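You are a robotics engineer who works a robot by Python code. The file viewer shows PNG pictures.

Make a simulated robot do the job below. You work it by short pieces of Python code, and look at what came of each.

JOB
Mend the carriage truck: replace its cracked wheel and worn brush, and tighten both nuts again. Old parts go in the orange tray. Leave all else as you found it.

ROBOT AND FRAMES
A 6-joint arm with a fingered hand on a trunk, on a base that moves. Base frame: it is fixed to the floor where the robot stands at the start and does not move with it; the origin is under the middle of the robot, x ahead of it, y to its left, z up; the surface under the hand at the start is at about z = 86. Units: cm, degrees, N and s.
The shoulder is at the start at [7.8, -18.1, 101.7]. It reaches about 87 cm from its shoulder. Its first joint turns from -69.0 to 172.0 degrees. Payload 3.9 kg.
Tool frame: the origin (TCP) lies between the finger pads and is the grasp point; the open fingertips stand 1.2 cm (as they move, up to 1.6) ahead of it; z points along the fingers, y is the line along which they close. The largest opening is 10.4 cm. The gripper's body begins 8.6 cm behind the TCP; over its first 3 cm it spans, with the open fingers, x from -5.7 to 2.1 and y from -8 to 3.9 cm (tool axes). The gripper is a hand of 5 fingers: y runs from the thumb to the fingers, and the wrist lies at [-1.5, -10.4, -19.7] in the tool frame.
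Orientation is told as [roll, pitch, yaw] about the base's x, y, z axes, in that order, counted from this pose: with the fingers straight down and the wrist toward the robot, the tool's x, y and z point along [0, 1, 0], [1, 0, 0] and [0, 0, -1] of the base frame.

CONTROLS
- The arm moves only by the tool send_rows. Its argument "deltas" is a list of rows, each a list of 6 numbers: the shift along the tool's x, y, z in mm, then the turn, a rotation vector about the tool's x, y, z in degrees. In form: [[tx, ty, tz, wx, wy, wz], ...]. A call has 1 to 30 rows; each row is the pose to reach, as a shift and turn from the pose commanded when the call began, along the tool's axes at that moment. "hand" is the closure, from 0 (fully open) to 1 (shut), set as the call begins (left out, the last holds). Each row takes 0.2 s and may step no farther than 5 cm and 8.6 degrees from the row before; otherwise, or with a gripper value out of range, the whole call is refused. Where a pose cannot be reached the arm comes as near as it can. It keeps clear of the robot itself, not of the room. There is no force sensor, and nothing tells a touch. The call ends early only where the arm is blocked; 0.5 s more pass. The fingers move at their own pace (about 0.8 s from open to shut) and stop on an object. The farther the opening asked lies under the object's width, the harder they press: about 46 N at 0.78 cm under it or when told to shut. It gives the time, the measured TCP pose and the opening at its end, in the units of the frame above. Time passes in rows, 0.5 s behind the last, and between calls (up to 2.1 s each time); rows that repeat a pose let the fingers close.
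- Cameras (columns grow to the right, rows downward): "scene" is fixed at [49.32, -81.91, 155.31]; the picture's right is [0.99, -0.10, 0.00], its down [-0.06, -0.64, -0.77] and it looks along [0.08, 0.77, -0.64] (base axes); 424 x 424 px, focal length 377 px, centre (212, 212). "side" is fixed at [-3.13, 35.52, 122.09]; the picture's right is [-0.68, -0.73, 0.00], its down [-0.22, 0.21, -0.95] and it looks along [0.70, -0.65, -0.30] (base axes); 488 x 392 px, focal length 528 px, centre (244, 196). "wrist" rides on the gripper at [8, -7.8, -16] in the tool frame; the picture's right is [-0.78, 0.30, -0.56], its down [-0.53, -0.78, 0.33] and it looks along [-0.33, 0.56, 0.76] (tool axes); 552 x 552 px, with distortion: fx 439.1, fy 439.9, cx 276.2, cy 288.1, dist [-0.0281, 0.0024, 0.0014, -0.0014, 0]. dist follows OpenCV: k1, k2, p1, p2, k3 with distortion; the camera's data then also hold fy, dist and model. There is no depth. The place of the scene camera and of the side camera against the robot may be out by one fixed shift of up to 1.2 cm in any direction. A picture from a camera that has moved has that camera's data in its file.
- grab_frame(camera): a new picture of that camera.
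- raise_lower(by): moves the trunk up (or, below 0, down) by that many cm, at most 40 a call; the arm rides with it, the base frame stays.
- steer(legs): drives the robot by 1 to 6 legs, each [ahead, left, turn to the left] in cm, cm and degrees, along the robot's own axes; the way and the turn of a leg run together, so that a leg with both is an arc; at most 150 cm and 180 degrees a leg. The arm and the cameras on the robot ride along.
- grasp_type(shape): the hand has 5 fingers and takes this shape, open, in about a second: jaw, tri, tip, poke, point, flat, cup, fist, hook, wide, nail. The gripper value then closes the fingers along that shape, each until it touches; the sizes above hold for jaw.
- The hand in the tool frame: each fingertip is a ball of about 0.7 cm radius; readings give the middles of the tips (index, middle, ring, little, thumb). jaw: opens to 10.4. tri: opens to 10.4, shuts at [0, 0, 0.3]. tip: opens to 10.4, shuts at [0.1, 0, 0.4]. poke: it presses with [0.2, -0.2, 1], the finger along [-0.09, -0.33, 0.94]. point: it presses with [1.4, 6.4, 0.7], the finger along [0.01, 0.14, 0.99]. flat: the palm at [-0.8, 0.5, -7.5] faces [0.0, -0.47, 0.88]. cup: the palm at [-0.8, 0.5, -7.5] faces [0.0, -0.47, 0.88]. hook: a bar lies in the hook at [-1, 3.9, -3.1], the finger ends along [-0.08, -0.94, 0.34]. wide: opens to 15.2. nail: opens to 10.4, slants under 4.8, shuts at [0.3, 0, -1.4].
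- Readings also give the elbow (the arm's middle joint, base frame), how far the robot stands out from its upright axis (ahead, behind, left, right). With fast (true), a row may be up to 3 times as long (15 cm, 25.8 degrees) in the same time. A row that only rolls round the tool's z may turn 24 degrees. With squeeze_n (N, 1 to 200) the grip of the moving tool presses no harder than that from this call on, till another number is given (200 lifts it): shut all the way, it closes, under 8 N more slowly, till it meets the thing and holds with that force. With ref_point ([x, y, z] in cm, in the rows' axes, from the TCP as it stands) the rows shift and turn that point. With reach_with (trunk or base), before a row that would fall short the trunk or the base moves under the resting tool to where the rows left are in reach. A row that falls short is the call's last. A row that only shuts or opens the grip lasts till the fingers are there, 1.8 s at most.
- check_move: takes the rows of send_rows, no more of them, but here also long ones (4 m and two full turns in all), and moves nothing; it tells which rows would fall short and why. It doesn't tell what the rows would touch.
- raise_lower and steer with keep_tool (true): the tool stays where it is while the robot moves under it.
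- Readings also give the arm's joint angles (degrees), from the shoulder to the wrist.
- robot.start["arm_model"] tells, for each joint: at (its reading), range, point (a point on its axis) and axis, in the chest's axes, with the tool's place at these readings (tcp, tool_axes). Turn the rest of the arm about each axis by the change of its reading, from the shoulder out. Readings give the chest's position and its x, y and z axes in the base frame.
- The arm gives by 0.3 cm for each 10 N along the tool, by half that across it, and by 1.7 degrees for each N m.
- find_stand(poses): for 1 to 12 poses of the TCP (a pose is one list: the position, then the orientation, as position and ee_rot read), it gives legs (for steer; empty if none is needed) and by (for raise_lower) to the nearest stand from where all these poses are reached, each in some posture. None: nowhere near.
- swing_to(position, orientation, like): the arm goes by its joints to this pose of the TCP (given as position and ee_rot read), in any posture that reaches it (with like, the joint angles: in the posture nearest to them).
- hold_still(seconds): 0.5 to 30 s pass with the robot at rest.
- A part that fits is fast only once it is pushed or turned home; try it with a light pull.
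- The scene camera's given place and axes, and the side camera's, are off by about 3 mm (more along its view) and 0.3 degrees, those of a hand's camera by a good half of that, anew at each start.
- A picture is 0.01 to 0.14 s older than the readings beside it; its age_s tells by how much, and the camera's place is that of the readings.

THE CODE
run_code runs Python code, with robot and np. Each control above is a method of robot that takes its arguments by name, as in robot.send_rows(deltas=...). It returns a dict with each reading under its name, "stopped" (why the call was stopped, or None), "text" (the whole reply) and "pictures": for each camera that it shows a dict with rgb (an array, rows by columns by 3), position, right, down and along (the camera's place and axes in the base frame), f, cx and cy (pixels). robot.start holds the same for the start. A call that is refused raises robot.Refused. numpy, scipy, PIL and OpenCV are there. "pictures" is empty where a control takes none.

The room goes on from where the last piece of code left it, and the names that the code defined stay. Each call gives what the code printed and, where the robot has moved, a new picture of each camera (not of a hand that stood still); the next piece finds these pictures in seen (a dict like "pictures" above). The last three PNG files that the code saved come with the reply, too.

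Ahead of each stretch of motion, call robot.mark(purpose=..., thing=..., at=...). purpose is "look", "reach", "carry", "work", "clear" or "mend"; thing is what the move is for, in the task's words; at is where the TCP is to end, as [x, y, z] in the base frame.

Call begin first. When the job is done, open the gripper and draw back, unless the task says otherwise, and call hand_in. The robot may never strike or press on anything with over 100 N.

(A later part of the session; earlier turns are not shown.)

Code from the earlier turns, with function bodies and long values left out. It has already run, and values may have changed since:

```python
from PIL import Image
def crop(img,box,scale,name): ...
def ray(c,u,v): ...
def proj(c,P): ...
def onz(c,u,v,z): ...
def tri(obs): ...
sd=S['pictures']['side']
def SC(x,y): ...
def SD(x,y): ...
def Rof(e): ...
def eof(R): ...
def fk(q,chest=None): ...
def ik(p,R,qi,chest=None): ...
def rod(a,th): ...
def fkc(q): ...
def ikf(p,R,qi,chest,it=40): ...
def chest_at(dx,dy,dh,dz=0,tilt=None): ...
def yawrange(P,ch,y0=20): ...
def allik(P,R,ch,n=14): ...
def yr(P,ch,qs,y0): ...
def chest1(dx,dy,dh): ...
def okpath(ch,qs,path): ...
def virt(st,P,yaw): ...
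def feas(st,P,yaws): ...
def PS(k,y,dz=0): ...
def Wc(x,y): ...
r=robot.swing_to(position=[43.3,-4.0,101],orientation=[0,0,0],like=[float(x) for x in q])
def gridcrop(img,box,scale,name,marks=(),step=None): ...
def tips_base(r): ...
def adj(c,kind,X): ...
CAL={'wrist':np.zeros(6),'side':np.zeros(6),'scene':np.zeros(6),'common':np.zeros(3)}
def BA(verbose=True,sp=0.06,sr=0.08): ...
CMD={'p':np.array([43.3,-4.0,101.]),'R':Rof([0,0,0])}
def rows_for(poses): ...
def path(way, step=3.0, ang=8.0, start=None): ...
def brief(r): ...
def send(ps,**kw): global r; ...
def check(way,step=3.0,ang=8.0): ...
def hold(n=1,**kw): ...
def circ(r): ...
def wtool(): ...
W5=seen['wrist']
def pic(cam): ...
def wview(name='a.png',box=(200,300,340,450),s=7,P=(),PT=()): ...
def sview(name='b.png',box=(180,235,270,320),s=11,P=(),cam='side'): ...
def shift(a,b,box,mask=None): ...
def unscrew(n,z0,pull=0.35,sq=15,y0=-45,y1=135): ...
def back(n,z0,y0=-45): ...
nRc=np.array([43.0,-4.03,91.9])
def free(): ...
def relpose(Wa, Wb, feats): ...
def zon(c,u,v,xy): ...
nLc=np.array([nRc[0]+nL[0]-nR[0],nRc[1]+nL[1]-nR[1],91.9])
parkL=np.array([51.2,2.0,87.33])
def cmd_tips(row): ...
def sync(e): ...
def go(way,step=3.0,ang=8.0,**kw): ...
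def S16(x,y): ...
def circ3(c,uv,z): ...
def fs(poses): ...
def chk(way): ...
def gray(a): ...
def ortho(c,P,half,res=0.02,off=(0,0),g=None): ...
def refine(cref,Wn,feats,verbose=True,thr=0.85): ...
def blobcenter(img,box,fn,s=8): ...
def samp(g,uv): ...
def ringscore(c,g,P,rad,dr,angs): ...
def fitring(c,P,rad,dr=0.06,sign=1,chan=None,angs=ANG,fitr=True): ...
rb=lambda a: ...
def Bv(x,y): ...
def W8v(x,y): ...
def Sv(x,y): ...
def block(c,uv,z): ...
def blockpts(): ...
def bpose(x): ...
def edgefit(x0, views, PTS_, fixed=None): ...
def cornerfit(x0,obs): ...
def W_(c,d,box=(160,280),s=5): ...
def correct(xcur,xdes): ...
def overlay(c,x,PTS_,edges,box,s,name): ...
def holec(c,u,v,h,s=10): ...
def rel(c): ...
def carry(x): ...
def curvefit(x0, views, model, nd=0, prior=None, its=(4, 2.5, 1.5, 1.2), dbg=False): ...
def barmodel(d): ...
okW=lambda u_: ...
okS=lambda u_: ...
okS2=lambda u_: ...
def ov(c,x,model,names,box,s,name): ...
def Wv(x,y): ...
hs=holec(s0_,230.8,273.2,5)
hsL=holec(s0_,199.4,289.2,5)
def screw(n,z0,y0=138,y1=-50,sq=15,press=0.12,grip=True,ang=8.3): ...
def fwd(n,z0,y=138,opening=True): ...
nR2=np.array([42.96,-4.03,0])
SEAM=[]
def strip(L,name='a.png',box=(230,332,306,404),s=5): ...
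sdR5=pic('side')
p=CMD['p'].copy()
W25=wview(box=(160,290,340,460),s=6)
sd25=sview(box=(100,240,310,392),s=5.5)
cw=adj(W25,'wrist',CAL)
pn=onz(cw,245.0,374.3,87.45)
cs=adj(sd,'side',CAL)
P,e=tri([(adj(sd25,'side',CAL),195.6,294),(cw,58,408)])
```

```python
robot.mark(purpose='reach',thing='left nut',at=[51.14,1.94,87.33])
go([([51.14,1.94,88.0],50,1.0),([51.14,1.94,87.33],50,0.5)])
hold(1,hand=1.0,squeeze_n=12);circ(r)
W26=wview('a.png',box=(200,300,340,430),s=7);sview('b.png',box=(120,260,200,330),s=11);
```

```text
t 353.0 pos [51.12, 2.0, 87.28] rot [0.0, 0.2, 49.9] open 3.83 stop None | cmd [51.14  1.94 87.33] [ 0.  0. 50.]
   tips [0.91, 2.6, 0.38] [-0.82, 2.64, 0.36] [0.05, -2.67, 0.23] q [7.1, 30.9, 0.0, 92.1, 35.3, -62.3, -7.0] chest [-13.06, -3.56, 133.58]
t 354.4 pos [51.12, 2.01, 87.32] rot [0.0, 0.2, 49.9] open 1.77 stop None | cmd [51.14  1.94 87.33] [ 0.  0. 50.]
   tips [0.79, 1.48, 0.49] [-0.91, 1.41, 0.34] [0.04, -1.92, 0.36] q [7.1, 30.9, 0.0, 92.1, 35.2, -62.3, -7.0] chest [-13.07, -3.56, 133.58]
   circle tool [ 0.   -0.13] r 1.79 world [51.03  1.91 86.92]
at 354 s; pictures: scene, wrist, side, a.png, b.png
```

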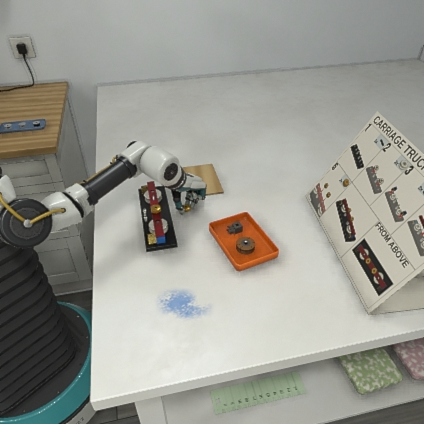

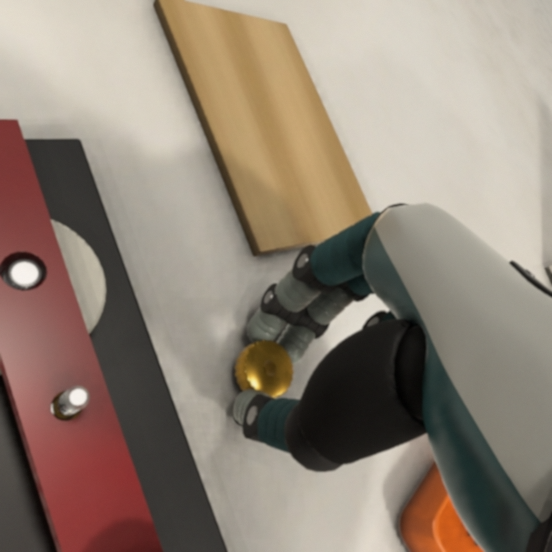

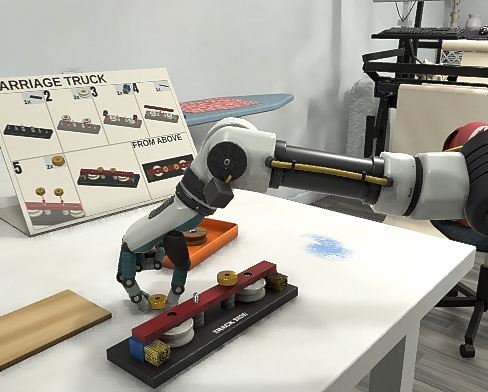

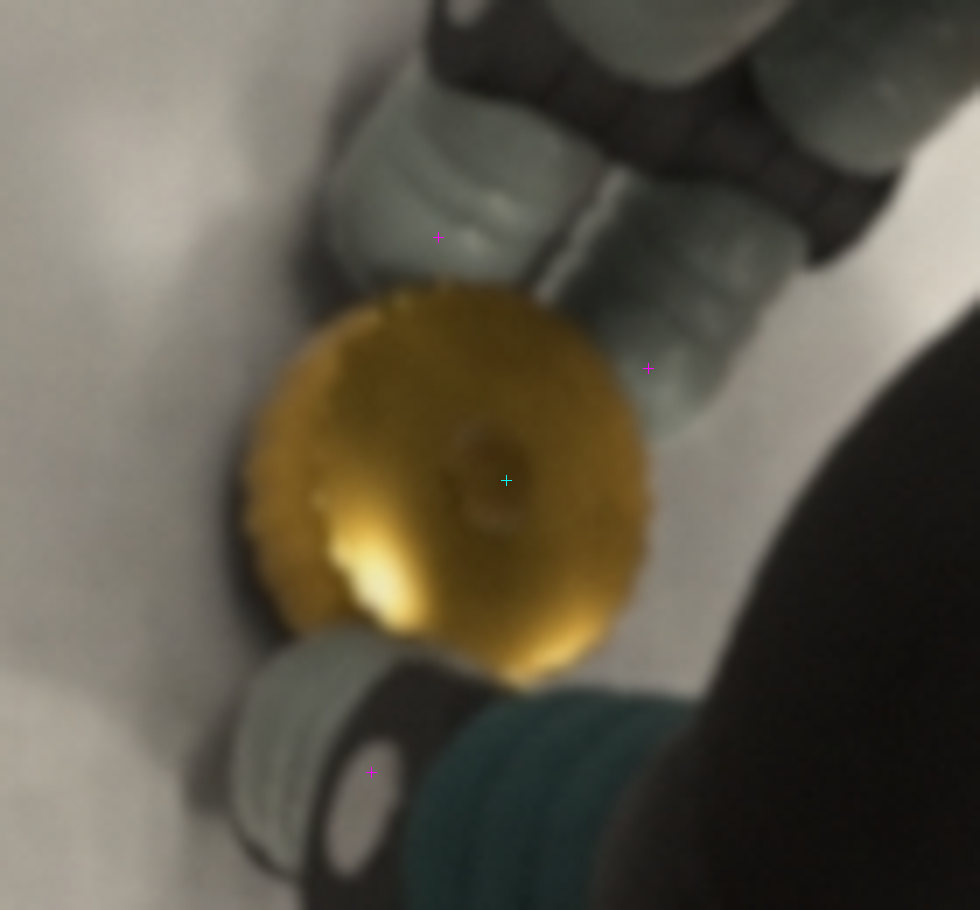

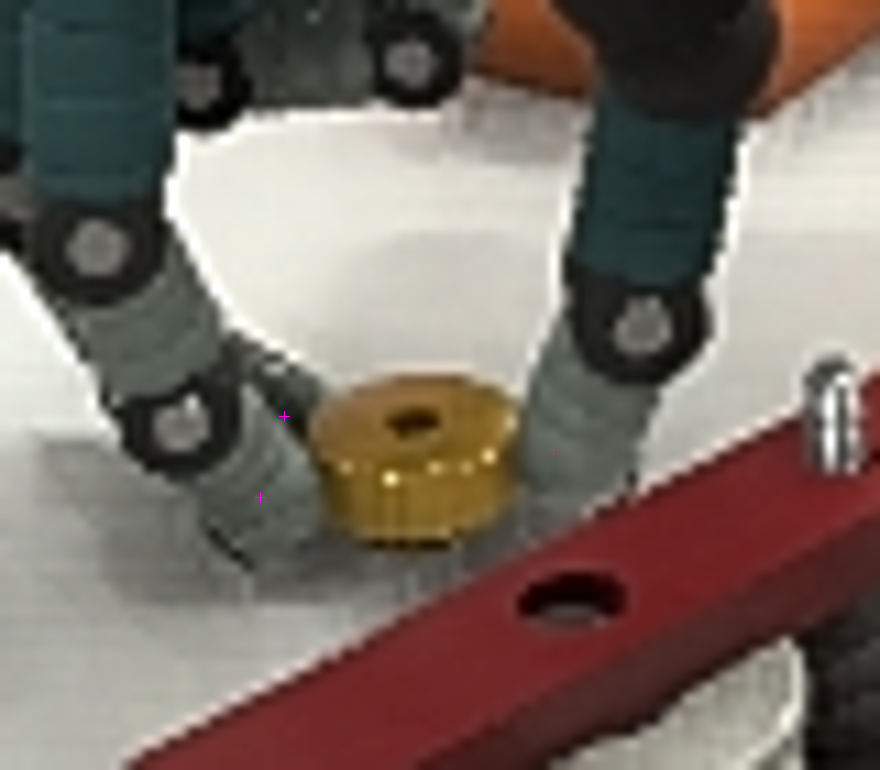

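```python
cw26=adj(W26,'wrist',CAL)
print('stud',onz(cw26,77.2,397.2,91.45),'nut',onz(cw26,270.3,368.3,87.45), r['position'])
nL2=np.array([42.29,2.11,91.9])
robot.mark(purpose='carry',thing='left nut',at=[42.29,2.11,93.3])
go([([51.14,1.94,89.0],50,0.8),([50.2,1.96,92.3],49,2),([48.2,2.0,93.9],48,2),([43.6,2.1,93.9],45,2),([42.29,2.11,93.3],45,1.0)]);circ(r)
W27=wview('a.png',box=(200,300,340,430),s=7);S27=sview('b.png',box=(165,255,235,315),s=14);
```

```text
stud [42.61  2.08 91.45] nut [51.22  1.8  87.45] [51.12, 2.01, 87.32]
t 358.2 pos [42.33, 2.15, 93.26] rot [0.1, 0.0, 44.9] open 1.83 stop None | cmd [42.29  2.11 93.3 ] [ 0.  0. 45.]
   tips [0.91, 1.47, 0.47] [-0.83, 1.54, 0.38] [-0.07, -1.77, 0.29] q [-6.0, 31.7, 0.0, 118.6, 25.1, -72.1, 13.0] chest [-13.06, -3.65, 133.47]
   circle tool [-0.02 -0.02] r 1.75 world [42.33  2.12 92.88]
at 358 s; pictures: scene, wrist, side, a.png, b.png
```

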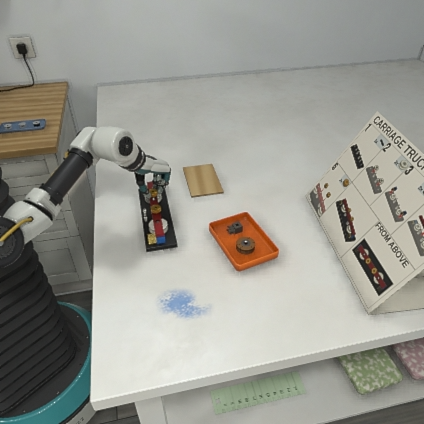

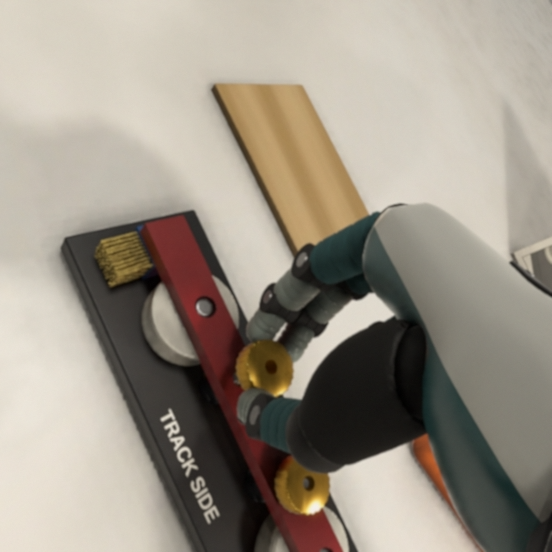

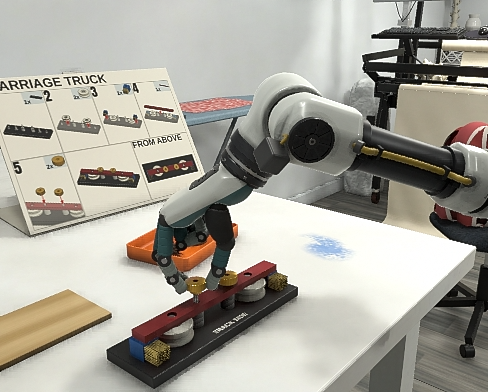

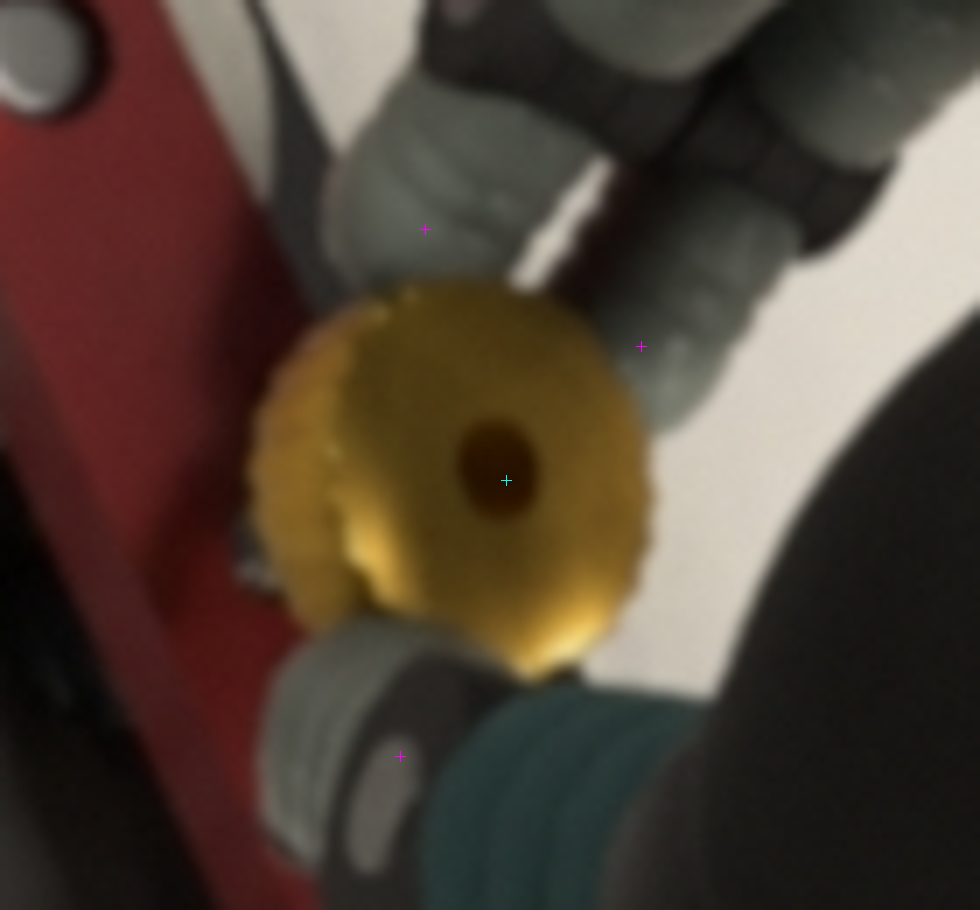

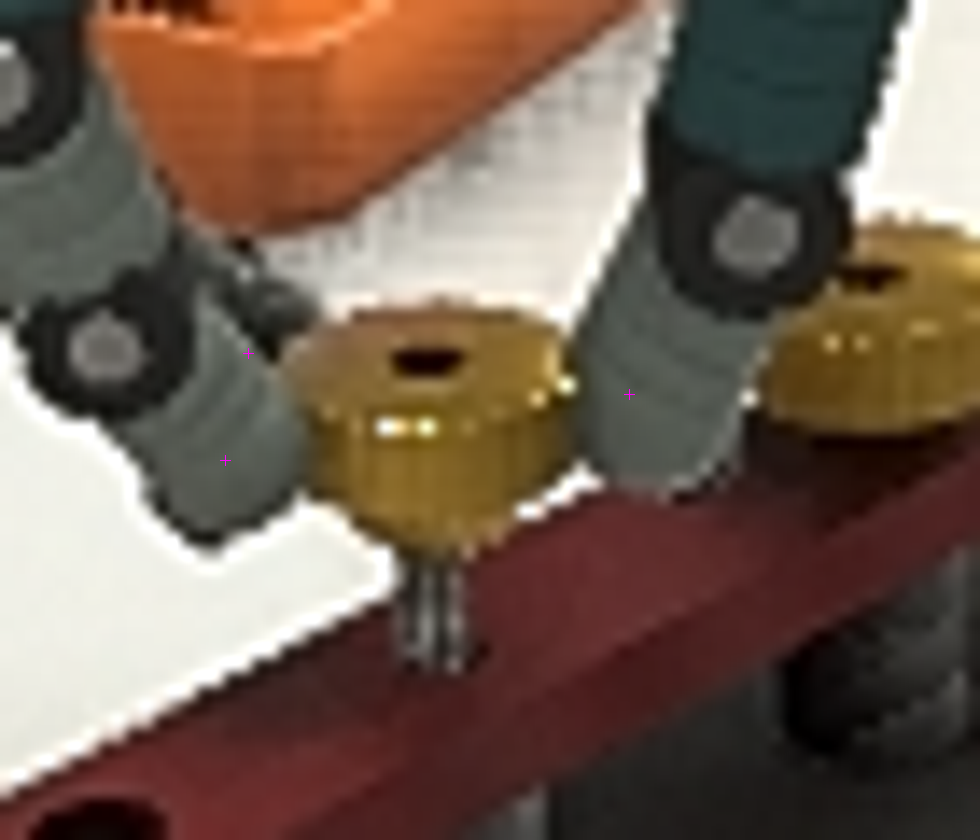

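```python
c27=adj(W27,'wrist',CAL);s27=adj(S27,'side',CAL)
hw=holec(W27,271,367,9);hsd=holec(S27,195.6,280.8,5);print(hw,hsd)
P,e=tri([(c27,*hw),(s27,*hsd)]);print('held nut',P,e)
gridcrop(W27['rgb'],(180,280,350,552),4,'a.png')
gridcrop(W27['rgb'],(280,455,335,515),14,'b.png')
gridcrop(W27['rgb'],(180,285,230,330),14,'c.png')
cs25=adj(sd25,'side',CAL)
hr=holec(sd25,227.2,274.8,5);print(hr,onz(cs25,*hr,91.85))
```

```text
(np.float64(271.05670720958926), np.float64(367.3225101357307)) (np.float64(195.54377224199288), np.float64(280.8505338078292))
held nut [42.34  2.1  93.28] [0.08, 0.08]
(np.float64(227.28926441351888), np.float64(274.8402584493042)) [43.09 -3.54 91.85]
at 358 s; pictures: a.png, b.png, c.png
```

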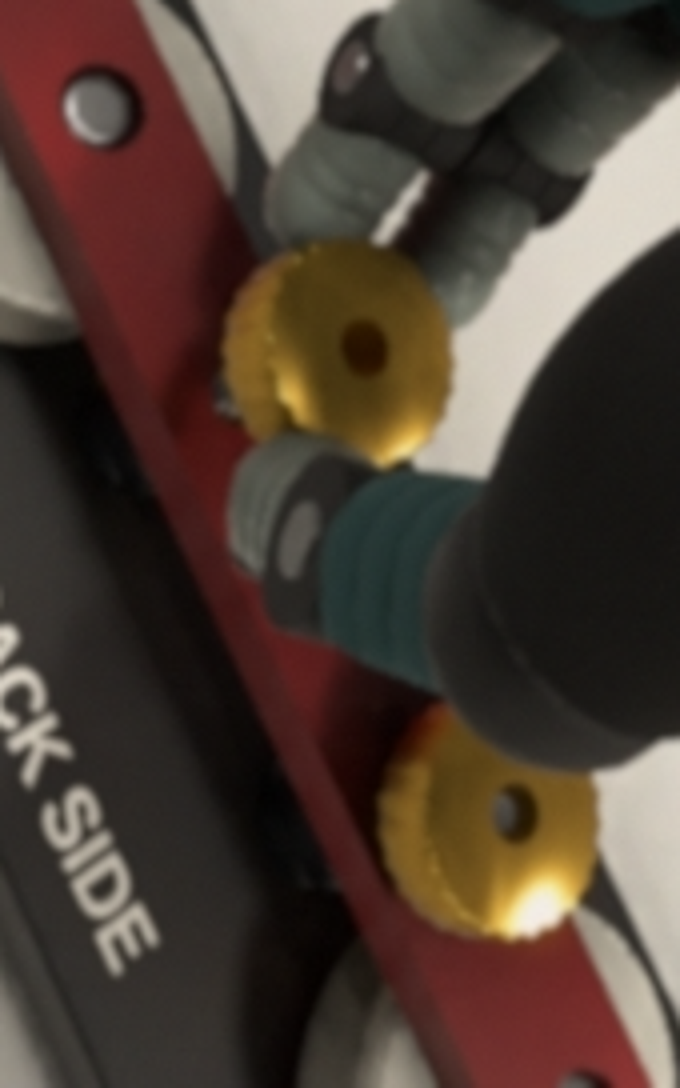

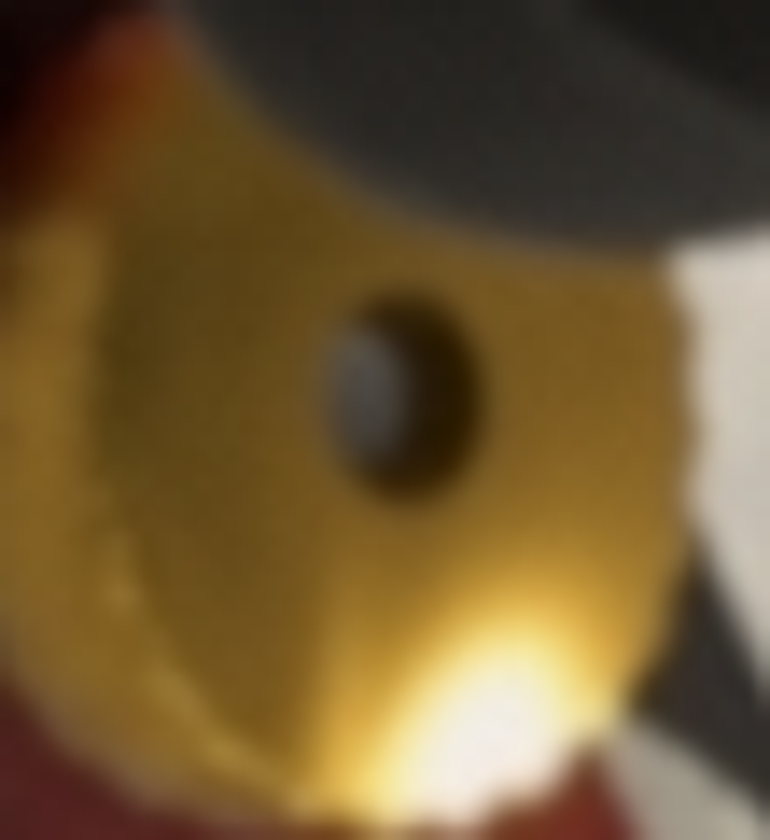

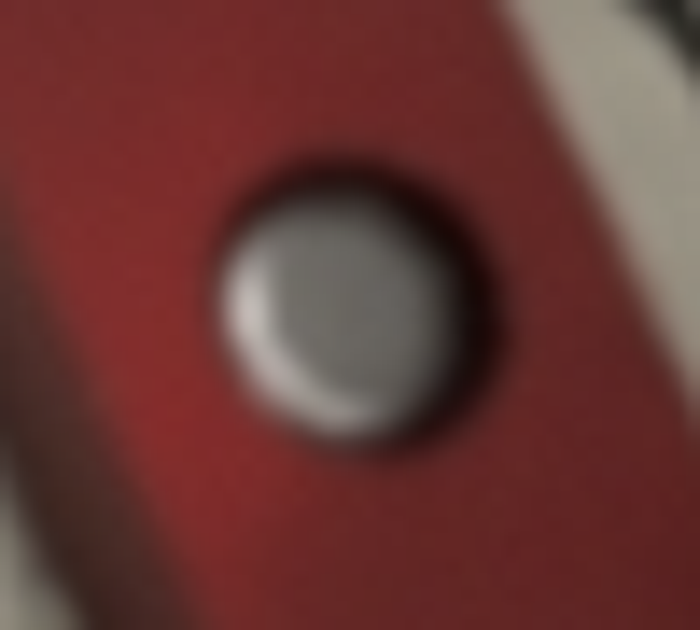

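```python
pr=(280+405/14,455+400/14);pl=(180+360/14,285+310/14)
R_=onz(c27,*pr,91.85);Lh=onz(c27,*pl,90.5);print('nutR',R_,'left hole',Lh, tri([(c27,*pr),(cs25,*hr)]))
print('left hole tri',tri([(c27,*pl),(cs25,140+256/8,240+595/8)]))
d=(Lh-R_)[:2];print(np.linalg.norm(d));d/=np.linalg.norm(d);print('stud by line',R_[:2]+5.6*d)
for z in (93.2,93.3,93.35,93.4): print(z,onz(c27,*hw,z),onz(s27,*hsd,z))
print(tri([(cw26,77.2,397.2),(cs25,195.6,294)]),tri([(cw26,77.2,397.2),(cw,58,408)]))
print(proj(c27,[[42.42,2.05,90.5],[42.42,2.05,91.45]]))
gridcrop(W26['rgb'],(45,375,105,425),14,'a.png',[tuple(proj(cw26,[[42.42,2.05,z]])[0]) for z in (90.5,91.45)])
gridcrop(W27['rgb'],(215,350,275,400),14,'b.png',[tuple(proj(c27,[[42.42,2.05,z]])[0]) for z in (90.5,91.45)]);
```

```text
nutR [43.24 -3.38 91.85] left hole [41.9   5.98 90.5 ] (array([43.08, -3.4 , 91.94]), [0.1, 0.1])
left hole tri (array([41.79,  5.93, 90.6 ]), [0.05, 0.05])
9.45213018738629
stud by line [42.45  2.16]
93.2 [42.48  2.14 93.2 ] [42.35  2.01 93.2 ]
93.3 [42.41  2.14 93.3 ] [42.19  2.13 93.3 ]
93.35 [42.37  2.14 93.35] [42.11  2.19 93.35]
93.4 [42.34  2.15 93.4 ] [42.03  2.25 93.4 ]
(array([42.54,  2.02, 91.43]), [0.09, 0.09]) (array([41.69,  1.7 , 95.91]), [0.03, 0.03])
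[[240.63 380.4 ]
 [250.55 376.89]]
at 358 s; pictures: a.png, b.png
```

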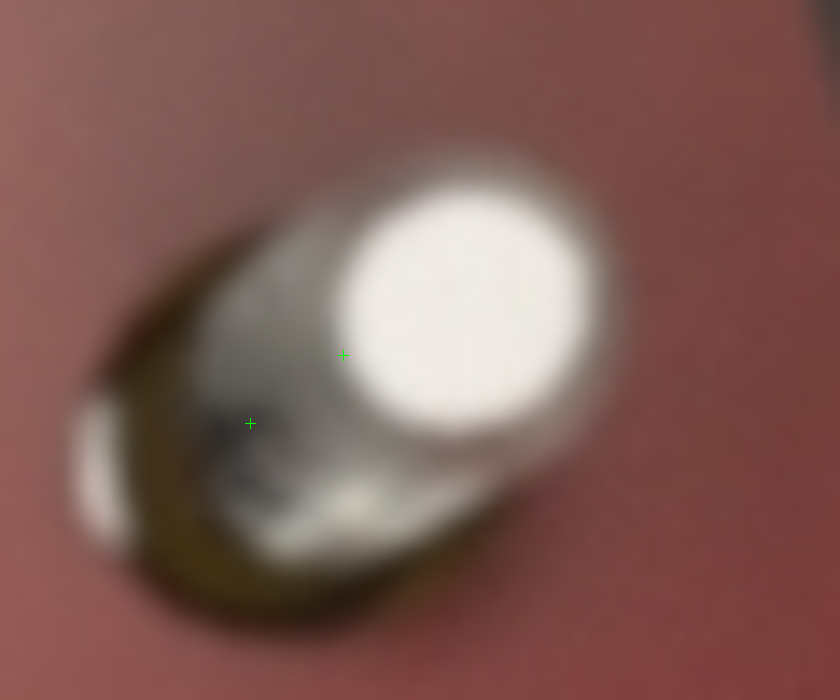

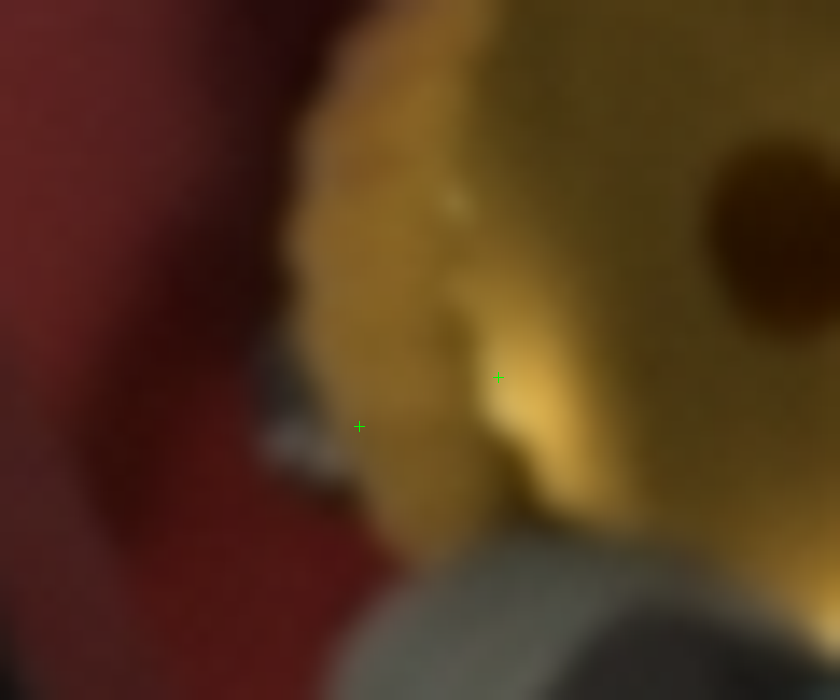

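```python
nL2=np.array([42.32,2.08,91.9])
robot.mark(purpose='carry',thing='left nut',at=[42.32,2.08,92.25])
go([([42.32,2.08,92.25],45,0.17)]);circ(r)
W28=wview('a.png',box=(200,300,340,430),s=7);S28=sview('b.png',box=(165,255,235,315),s=14);
print(holec(W28,271,367,9),holec(S28,195.6,288.5,5),'tight expected',hsL[0]-3.9,hsL[1]+1.8)
```

```text
t 359.9 pos [42.37, 2.13, 92.24] rot [0.1, 0.0, 44.9] open 1.85 stop None | cmd [42.32  2.08 92.25] [ 0.  0. 45.]
   tips [0.91, 1.47, 0.47] [-1.01, 1.55, 0.39] [-0.03, -1.81, 0.35] q [-6.2, 30.6, 0.0, 117.2, 24.4, -70.8, 11.9] chest [-13.06, -3.64, 133.47]
   circle tool [-0.11 -0.01] r 1.8 world [42.44  2.04 91.84]
(np.float64(270.60876494023904), np.float64(366.0438160401871)) (np.float64(195.60094339622643), np.float64(288.39399205561074)) tight expected 195.62980676328502 291.12681159420293
at 360 s; pictures: scene, wrist, side, a.png, b.png
```

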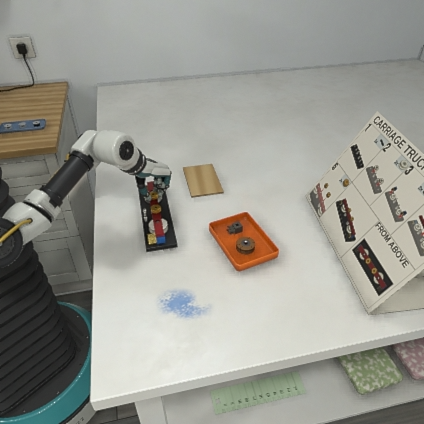

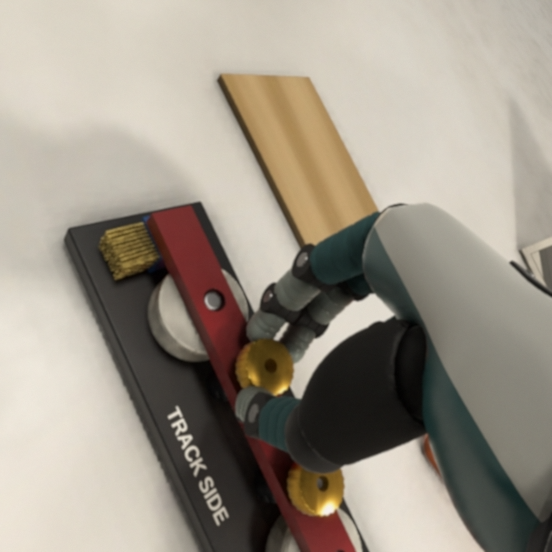

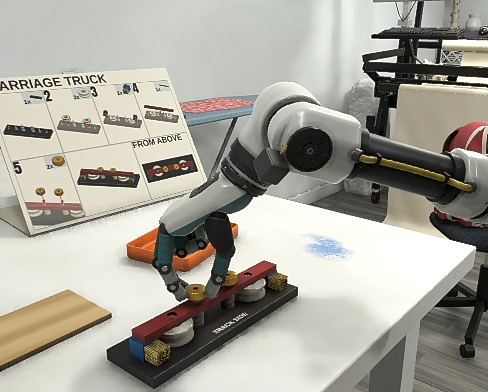

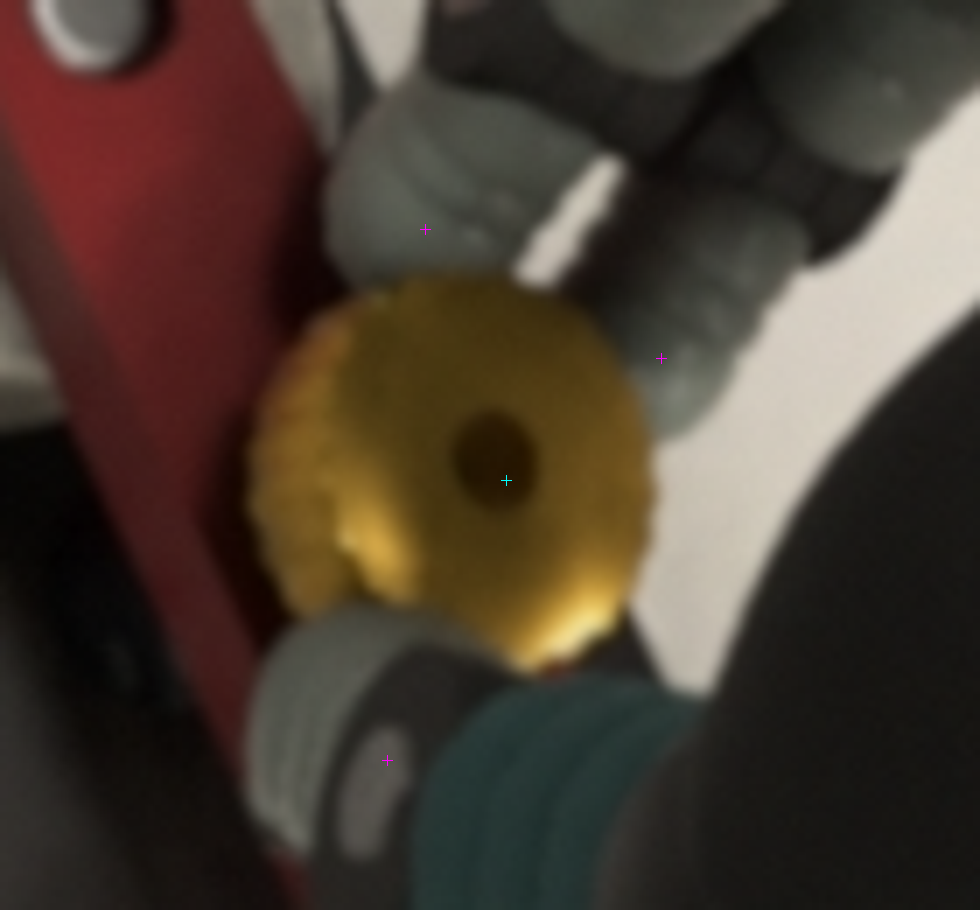

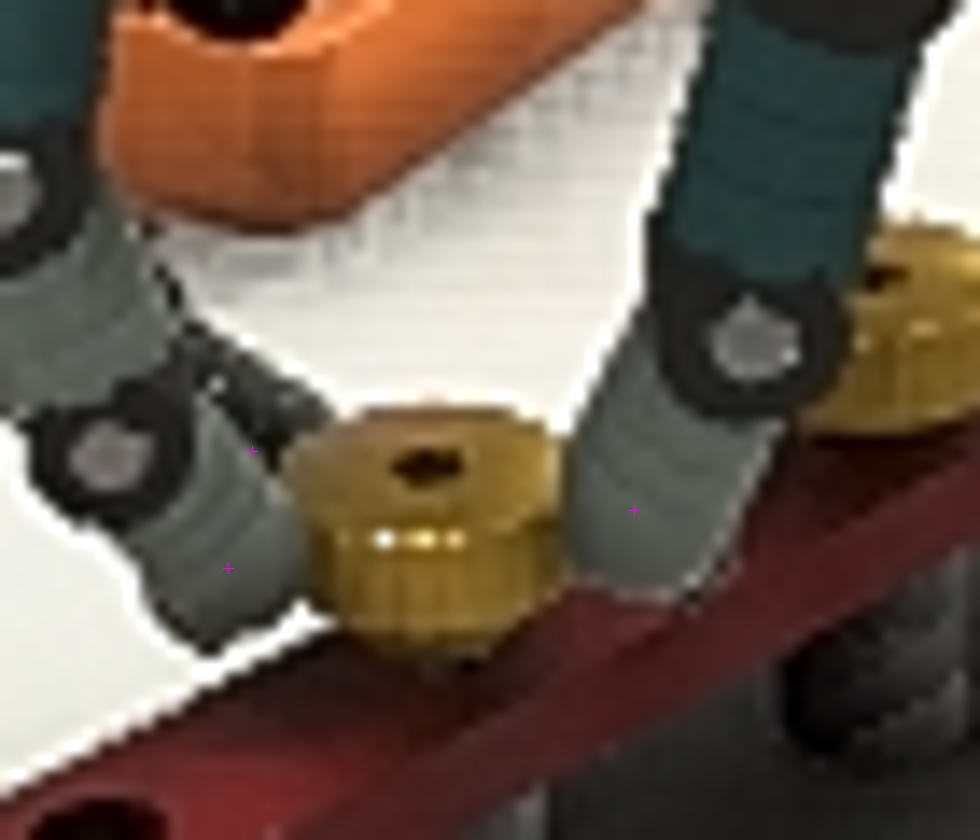

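```python
nL2=np.array([42.31,2.09,91.9])
robot.mark(purpose='work',thing='left nut',at=[42.31,2.09,92.0])
screw(nL2,92.15,y0=45,grip=False)
SL=[pic('wrist')];SS=[pic('side')]
W29=wview('a.png',box=(200,300,340,430),s=7);S29=sview('b.png',box=(165,255,235,315),s=14);
```

```text
t 362.9 pos [42.23, 2.28, 92.12] rot [0.1, -0.1, -49.9] open 1.8 stop None | cmd [42.31  2.09 91.99] [  0.   0. -50.]
   tips [0.81, 1.48, 0.28] [-1.07, 1.35, 0.37] [-0.08, -1.76, 0.19] q [14.1, 0.0, 0.0, 93.2, -38.8, -104.9, 81.4] chest [-13.28, -3.38, 133.48]
   circle tool [-0.03 -0.03] r 1.73 world [42.19  2.28 91.84]
at 363 s; pictures: scene, wrist, side, a.png, b.png
```

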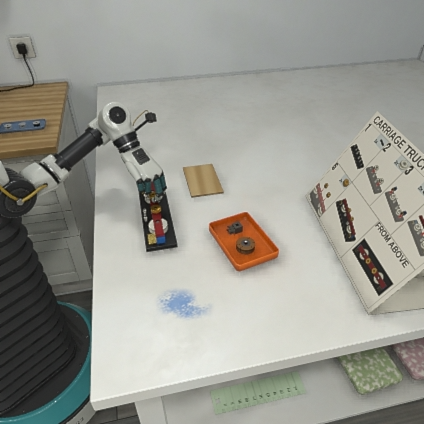

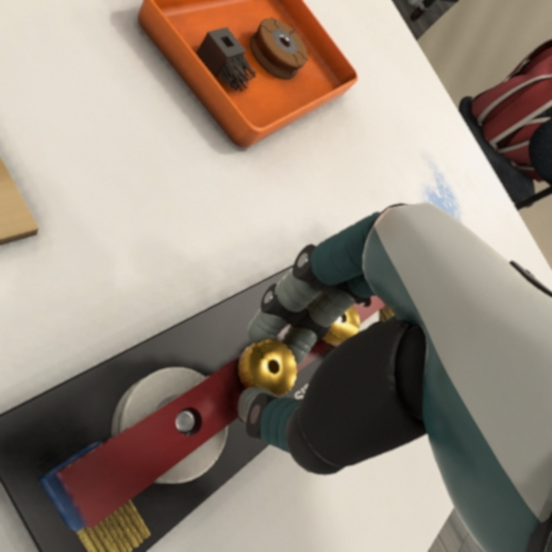

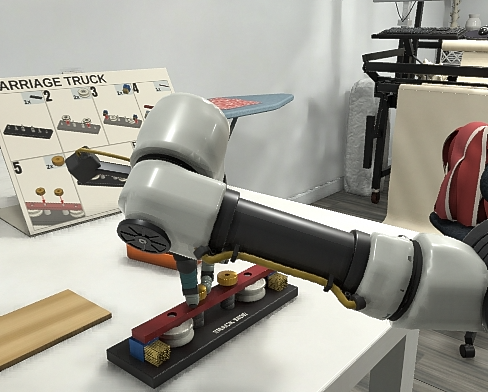

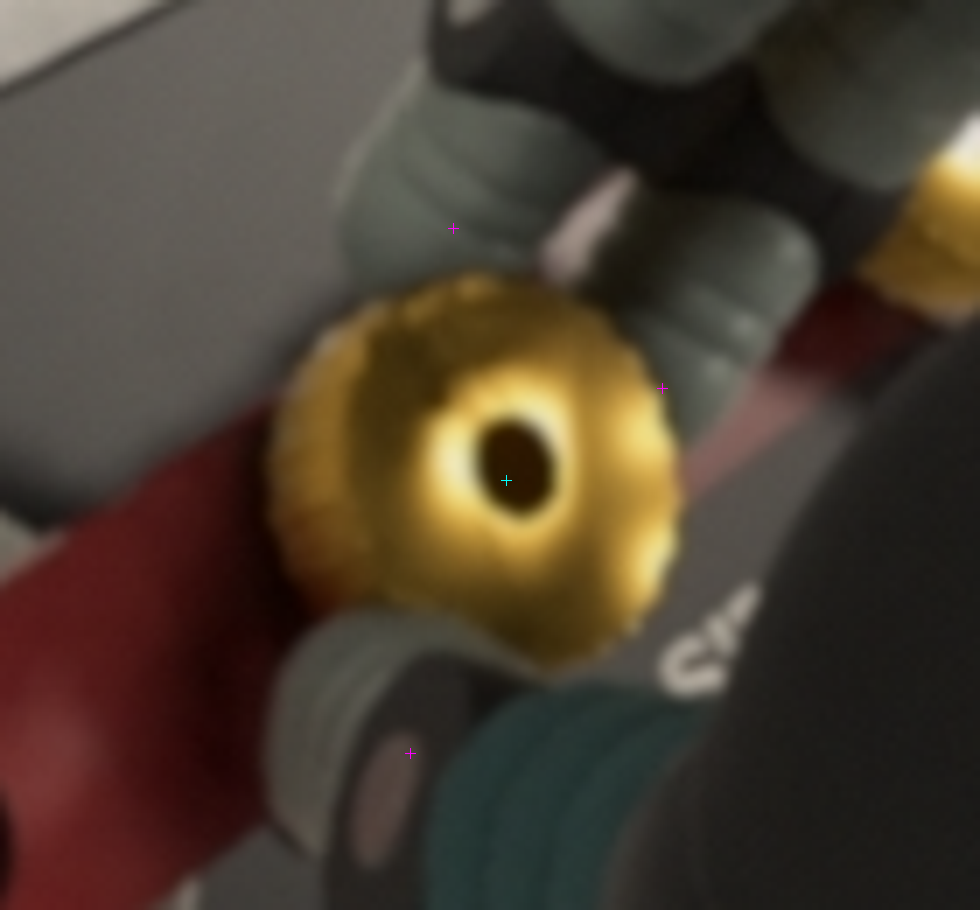

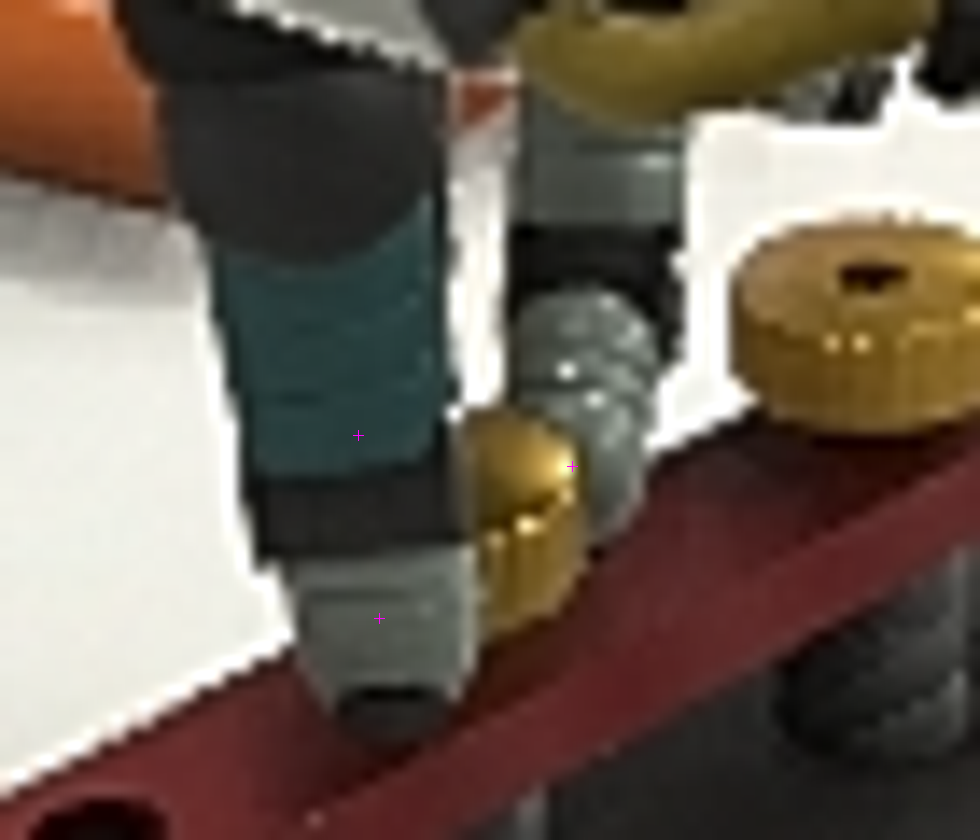

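```python
robot.mark(purpose='work',thing='left nut',at=[42.31,2.09,91.9])
for zg in (92.08,92.03):
    fwd(nL2,zg); SS.append(pic('side')); screw(nL2,zg); SL.append(pic('wrist'))
strip(SL,'a.png')
Image.fromarray(np.hstack([gridcrop(w['rgb'],(170,265,220,310),9,'b.png') for w in [S28]+SS[1:]+[pic('side')]])).save('b.png')
```

```text
t 367.8 pos [42.36, 2.0, 92.16] rot [0.2, -0.4, 137.9] open 3.97 stop None | cmd [42.31  2.09 92.08] [  0.   0. 138.]
   tips [0.87, 2.54, 0.35] [-0.91, 2.63, 0.32] [-0.01, -2.65, 0.31] q [20.8, 33.4, 0.0, 86.9, 71.9, -108.7, -84.3] chest [-13.01, -3.5, 133.49]
t 374.2 pos [42.39, 2.1, 91.93] rot [0.1, -0.2, -50.2] open 1.98 stop None | cmd [42.31  2.09 91.92] [  0.   0. -50.]
   tips [0.78, 1.5, 0.29] [-0.98, 1.43, 0.26] [0.12, -1.79, 0.3] q [13.8, -0.1, 0.0, 93.4, -38.8, -105.0, 81.7] chest [-13.15, -3.23, 133.51]
   circle tool [-0.04 -0.05] r 1.75 world [42.33  2.11 91.65]
t 378.4 pos [42.2, 2.2, 92.02] rot [-0.2, -0.3, 138.3] open 3.74 stop None | cmd [42.31  2.09 92.03] [  0.   0. 138.]
   tips [0.89, 2.62, 0.37] [-0.71, 2.69, 0.46] [-0.05, -2.7, 0.28] q [20.6, 33.4, 0.0, 87.0, 72.1, -108.5, -84.9] chest [-12.96, -3.3, 133.54]
t 384.7 pos [42.28, 2.15, 91.98] rot [0.1, 0.2, -50.1] open 1.78 stop None | cmd [42.31  2.09 91.87] [  0.   0. -50.]
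   tips [0.74, 1.36, 0.35] [-0.82, 1.4, 0.33] [-0.15, -1.83, 0.32] q [14.0, 0.2, 0.0, 93.2, -38.1, -105.1, 81.7] chest [-13.17, -3.26, 133.48]
   circle tool [-0.08 -0.13] r 1.7 world [42.14  2.2  91.65]
at 385 s; pictures: scene, wrist, side, a.png, b.png
```

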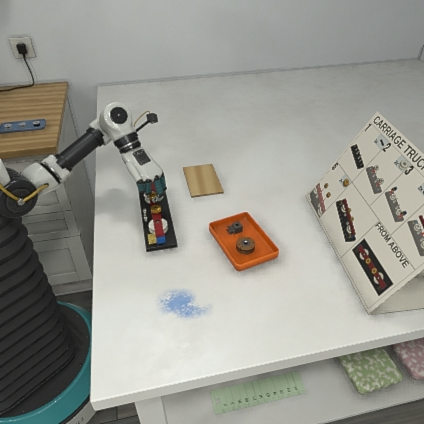

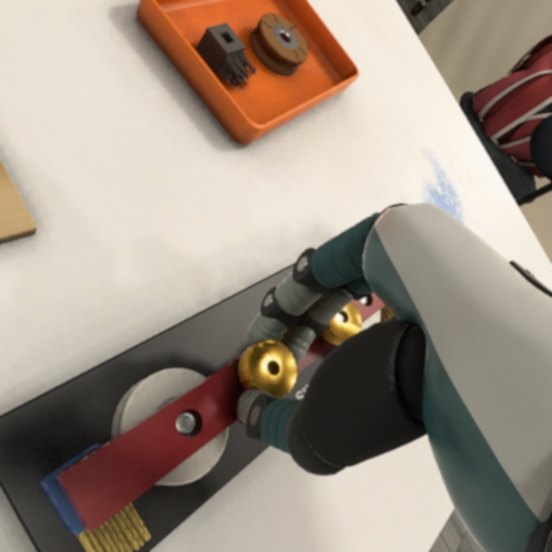

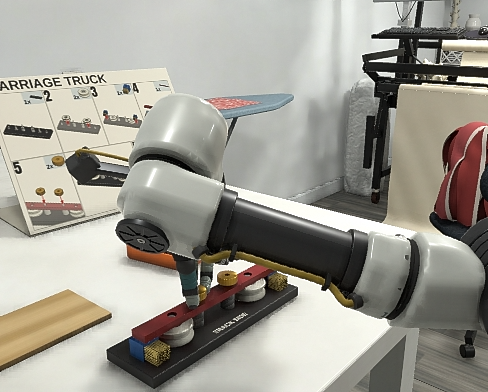

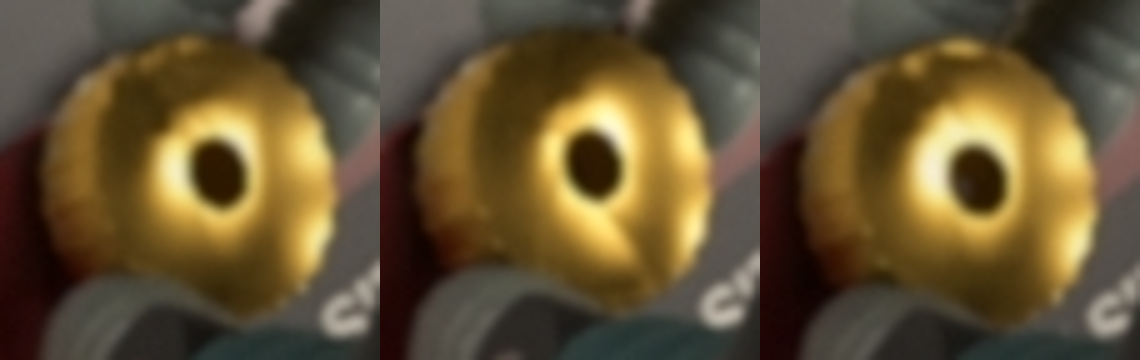

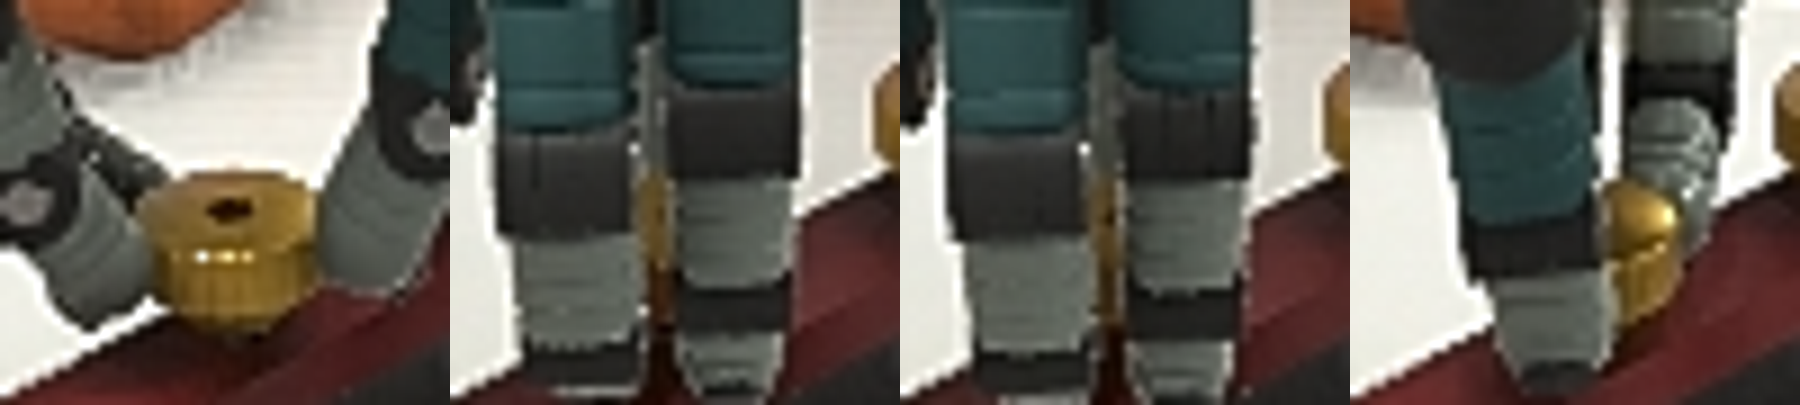

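```python
robot.mark(purpose='work',thing='left nut',at=[42.31,2.09,91.8])
for zg in (91.98,91.93):
    fwd(nL2,zg); SS.append(pic('side')); screw(nL2,zg); SL.append(pic('wrist'))
strip(SL,'a.png')
Image.fromarray(np.hstack([gridcrop(w['rgb'],(170,265,220,310),9,'b.png') for w in [S29]+SS[-2:]+[pic('side')]])).save('b.png')
print(len(SEAM))
strip(SEAM,'c.png')
```

```text
t 388.9 pos [42.3, 2.11, 91.98] rot [-0.4, -0.4, 138.4] open 3.93 stop None | cmd [42.31  2.09 91.98] [  0.   0. 138.]
   tips [0.81, 2.71, 0.43] [-0.94, 2.6, 0.44] [0.01, -2.67, 0.29] q [20.5, 33.5, 0.0, 86.9, 72.1, -108.5, -85.2] chest [-13.06, -3.33, 133.44]
t 395.3 pos [42.31, 2.08, 91.91] rot [0.4, -0.1, -50.1] open 1.66 stop None | cmd [42.31  2.09 91.82] [  0.   0. -50.]
   tips [0.94, 1.42, 0.4] [-0.9, 1.5, 0.33] [-0.12, -1.77, 0.34] q [13.8, 0.0, 0.0, 93.2, -38.7, -104.6, 81.9] chest [-13.07, -3.38, 133.49]
   circle tool [-0.04 -0.02] r 1.75 world [42.26  2.07 91.55]
t 399.6 pos [42.35, 2.09, 91.95] rot [0.0, -0.2, 138.3] open 3.8 stop None | cmd [42.31  2.09 91.93] [  0.   0. 138.]
   tips [0.96, 2.75, 0.39] [-0.97, 2.6, 0.41] [0.03, -2.65, 0.24] q [20.7, 33.2, 0.0, 86.8, 71.7, -108.7, -84.9] chest [-12.98, -3.48, 133.43]
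t 405.9 pos [42.26, 2.06, 91.86] rot [0.1, -0.1, -50.2] open 1.78 stop None | cmd [42.31  2.09 91.77] [  0.   0. -50.]
   tips [0.87, 1.41, 0.42] [-1.01, 1.43, 0.28] [-0.09, -1.81, 0.35] q [13.9, 0.0, 0.0, 93.0, -38.5, -104.9, 81.9] chest [-13.22, -3.31, 133.57]
   circle tool [-0.09 -0.06] r 1.75 world [42.16  2.05 91.51]
8
at 406 s; pictures: scene, wrist, side, a.png, b.png, c.png
```

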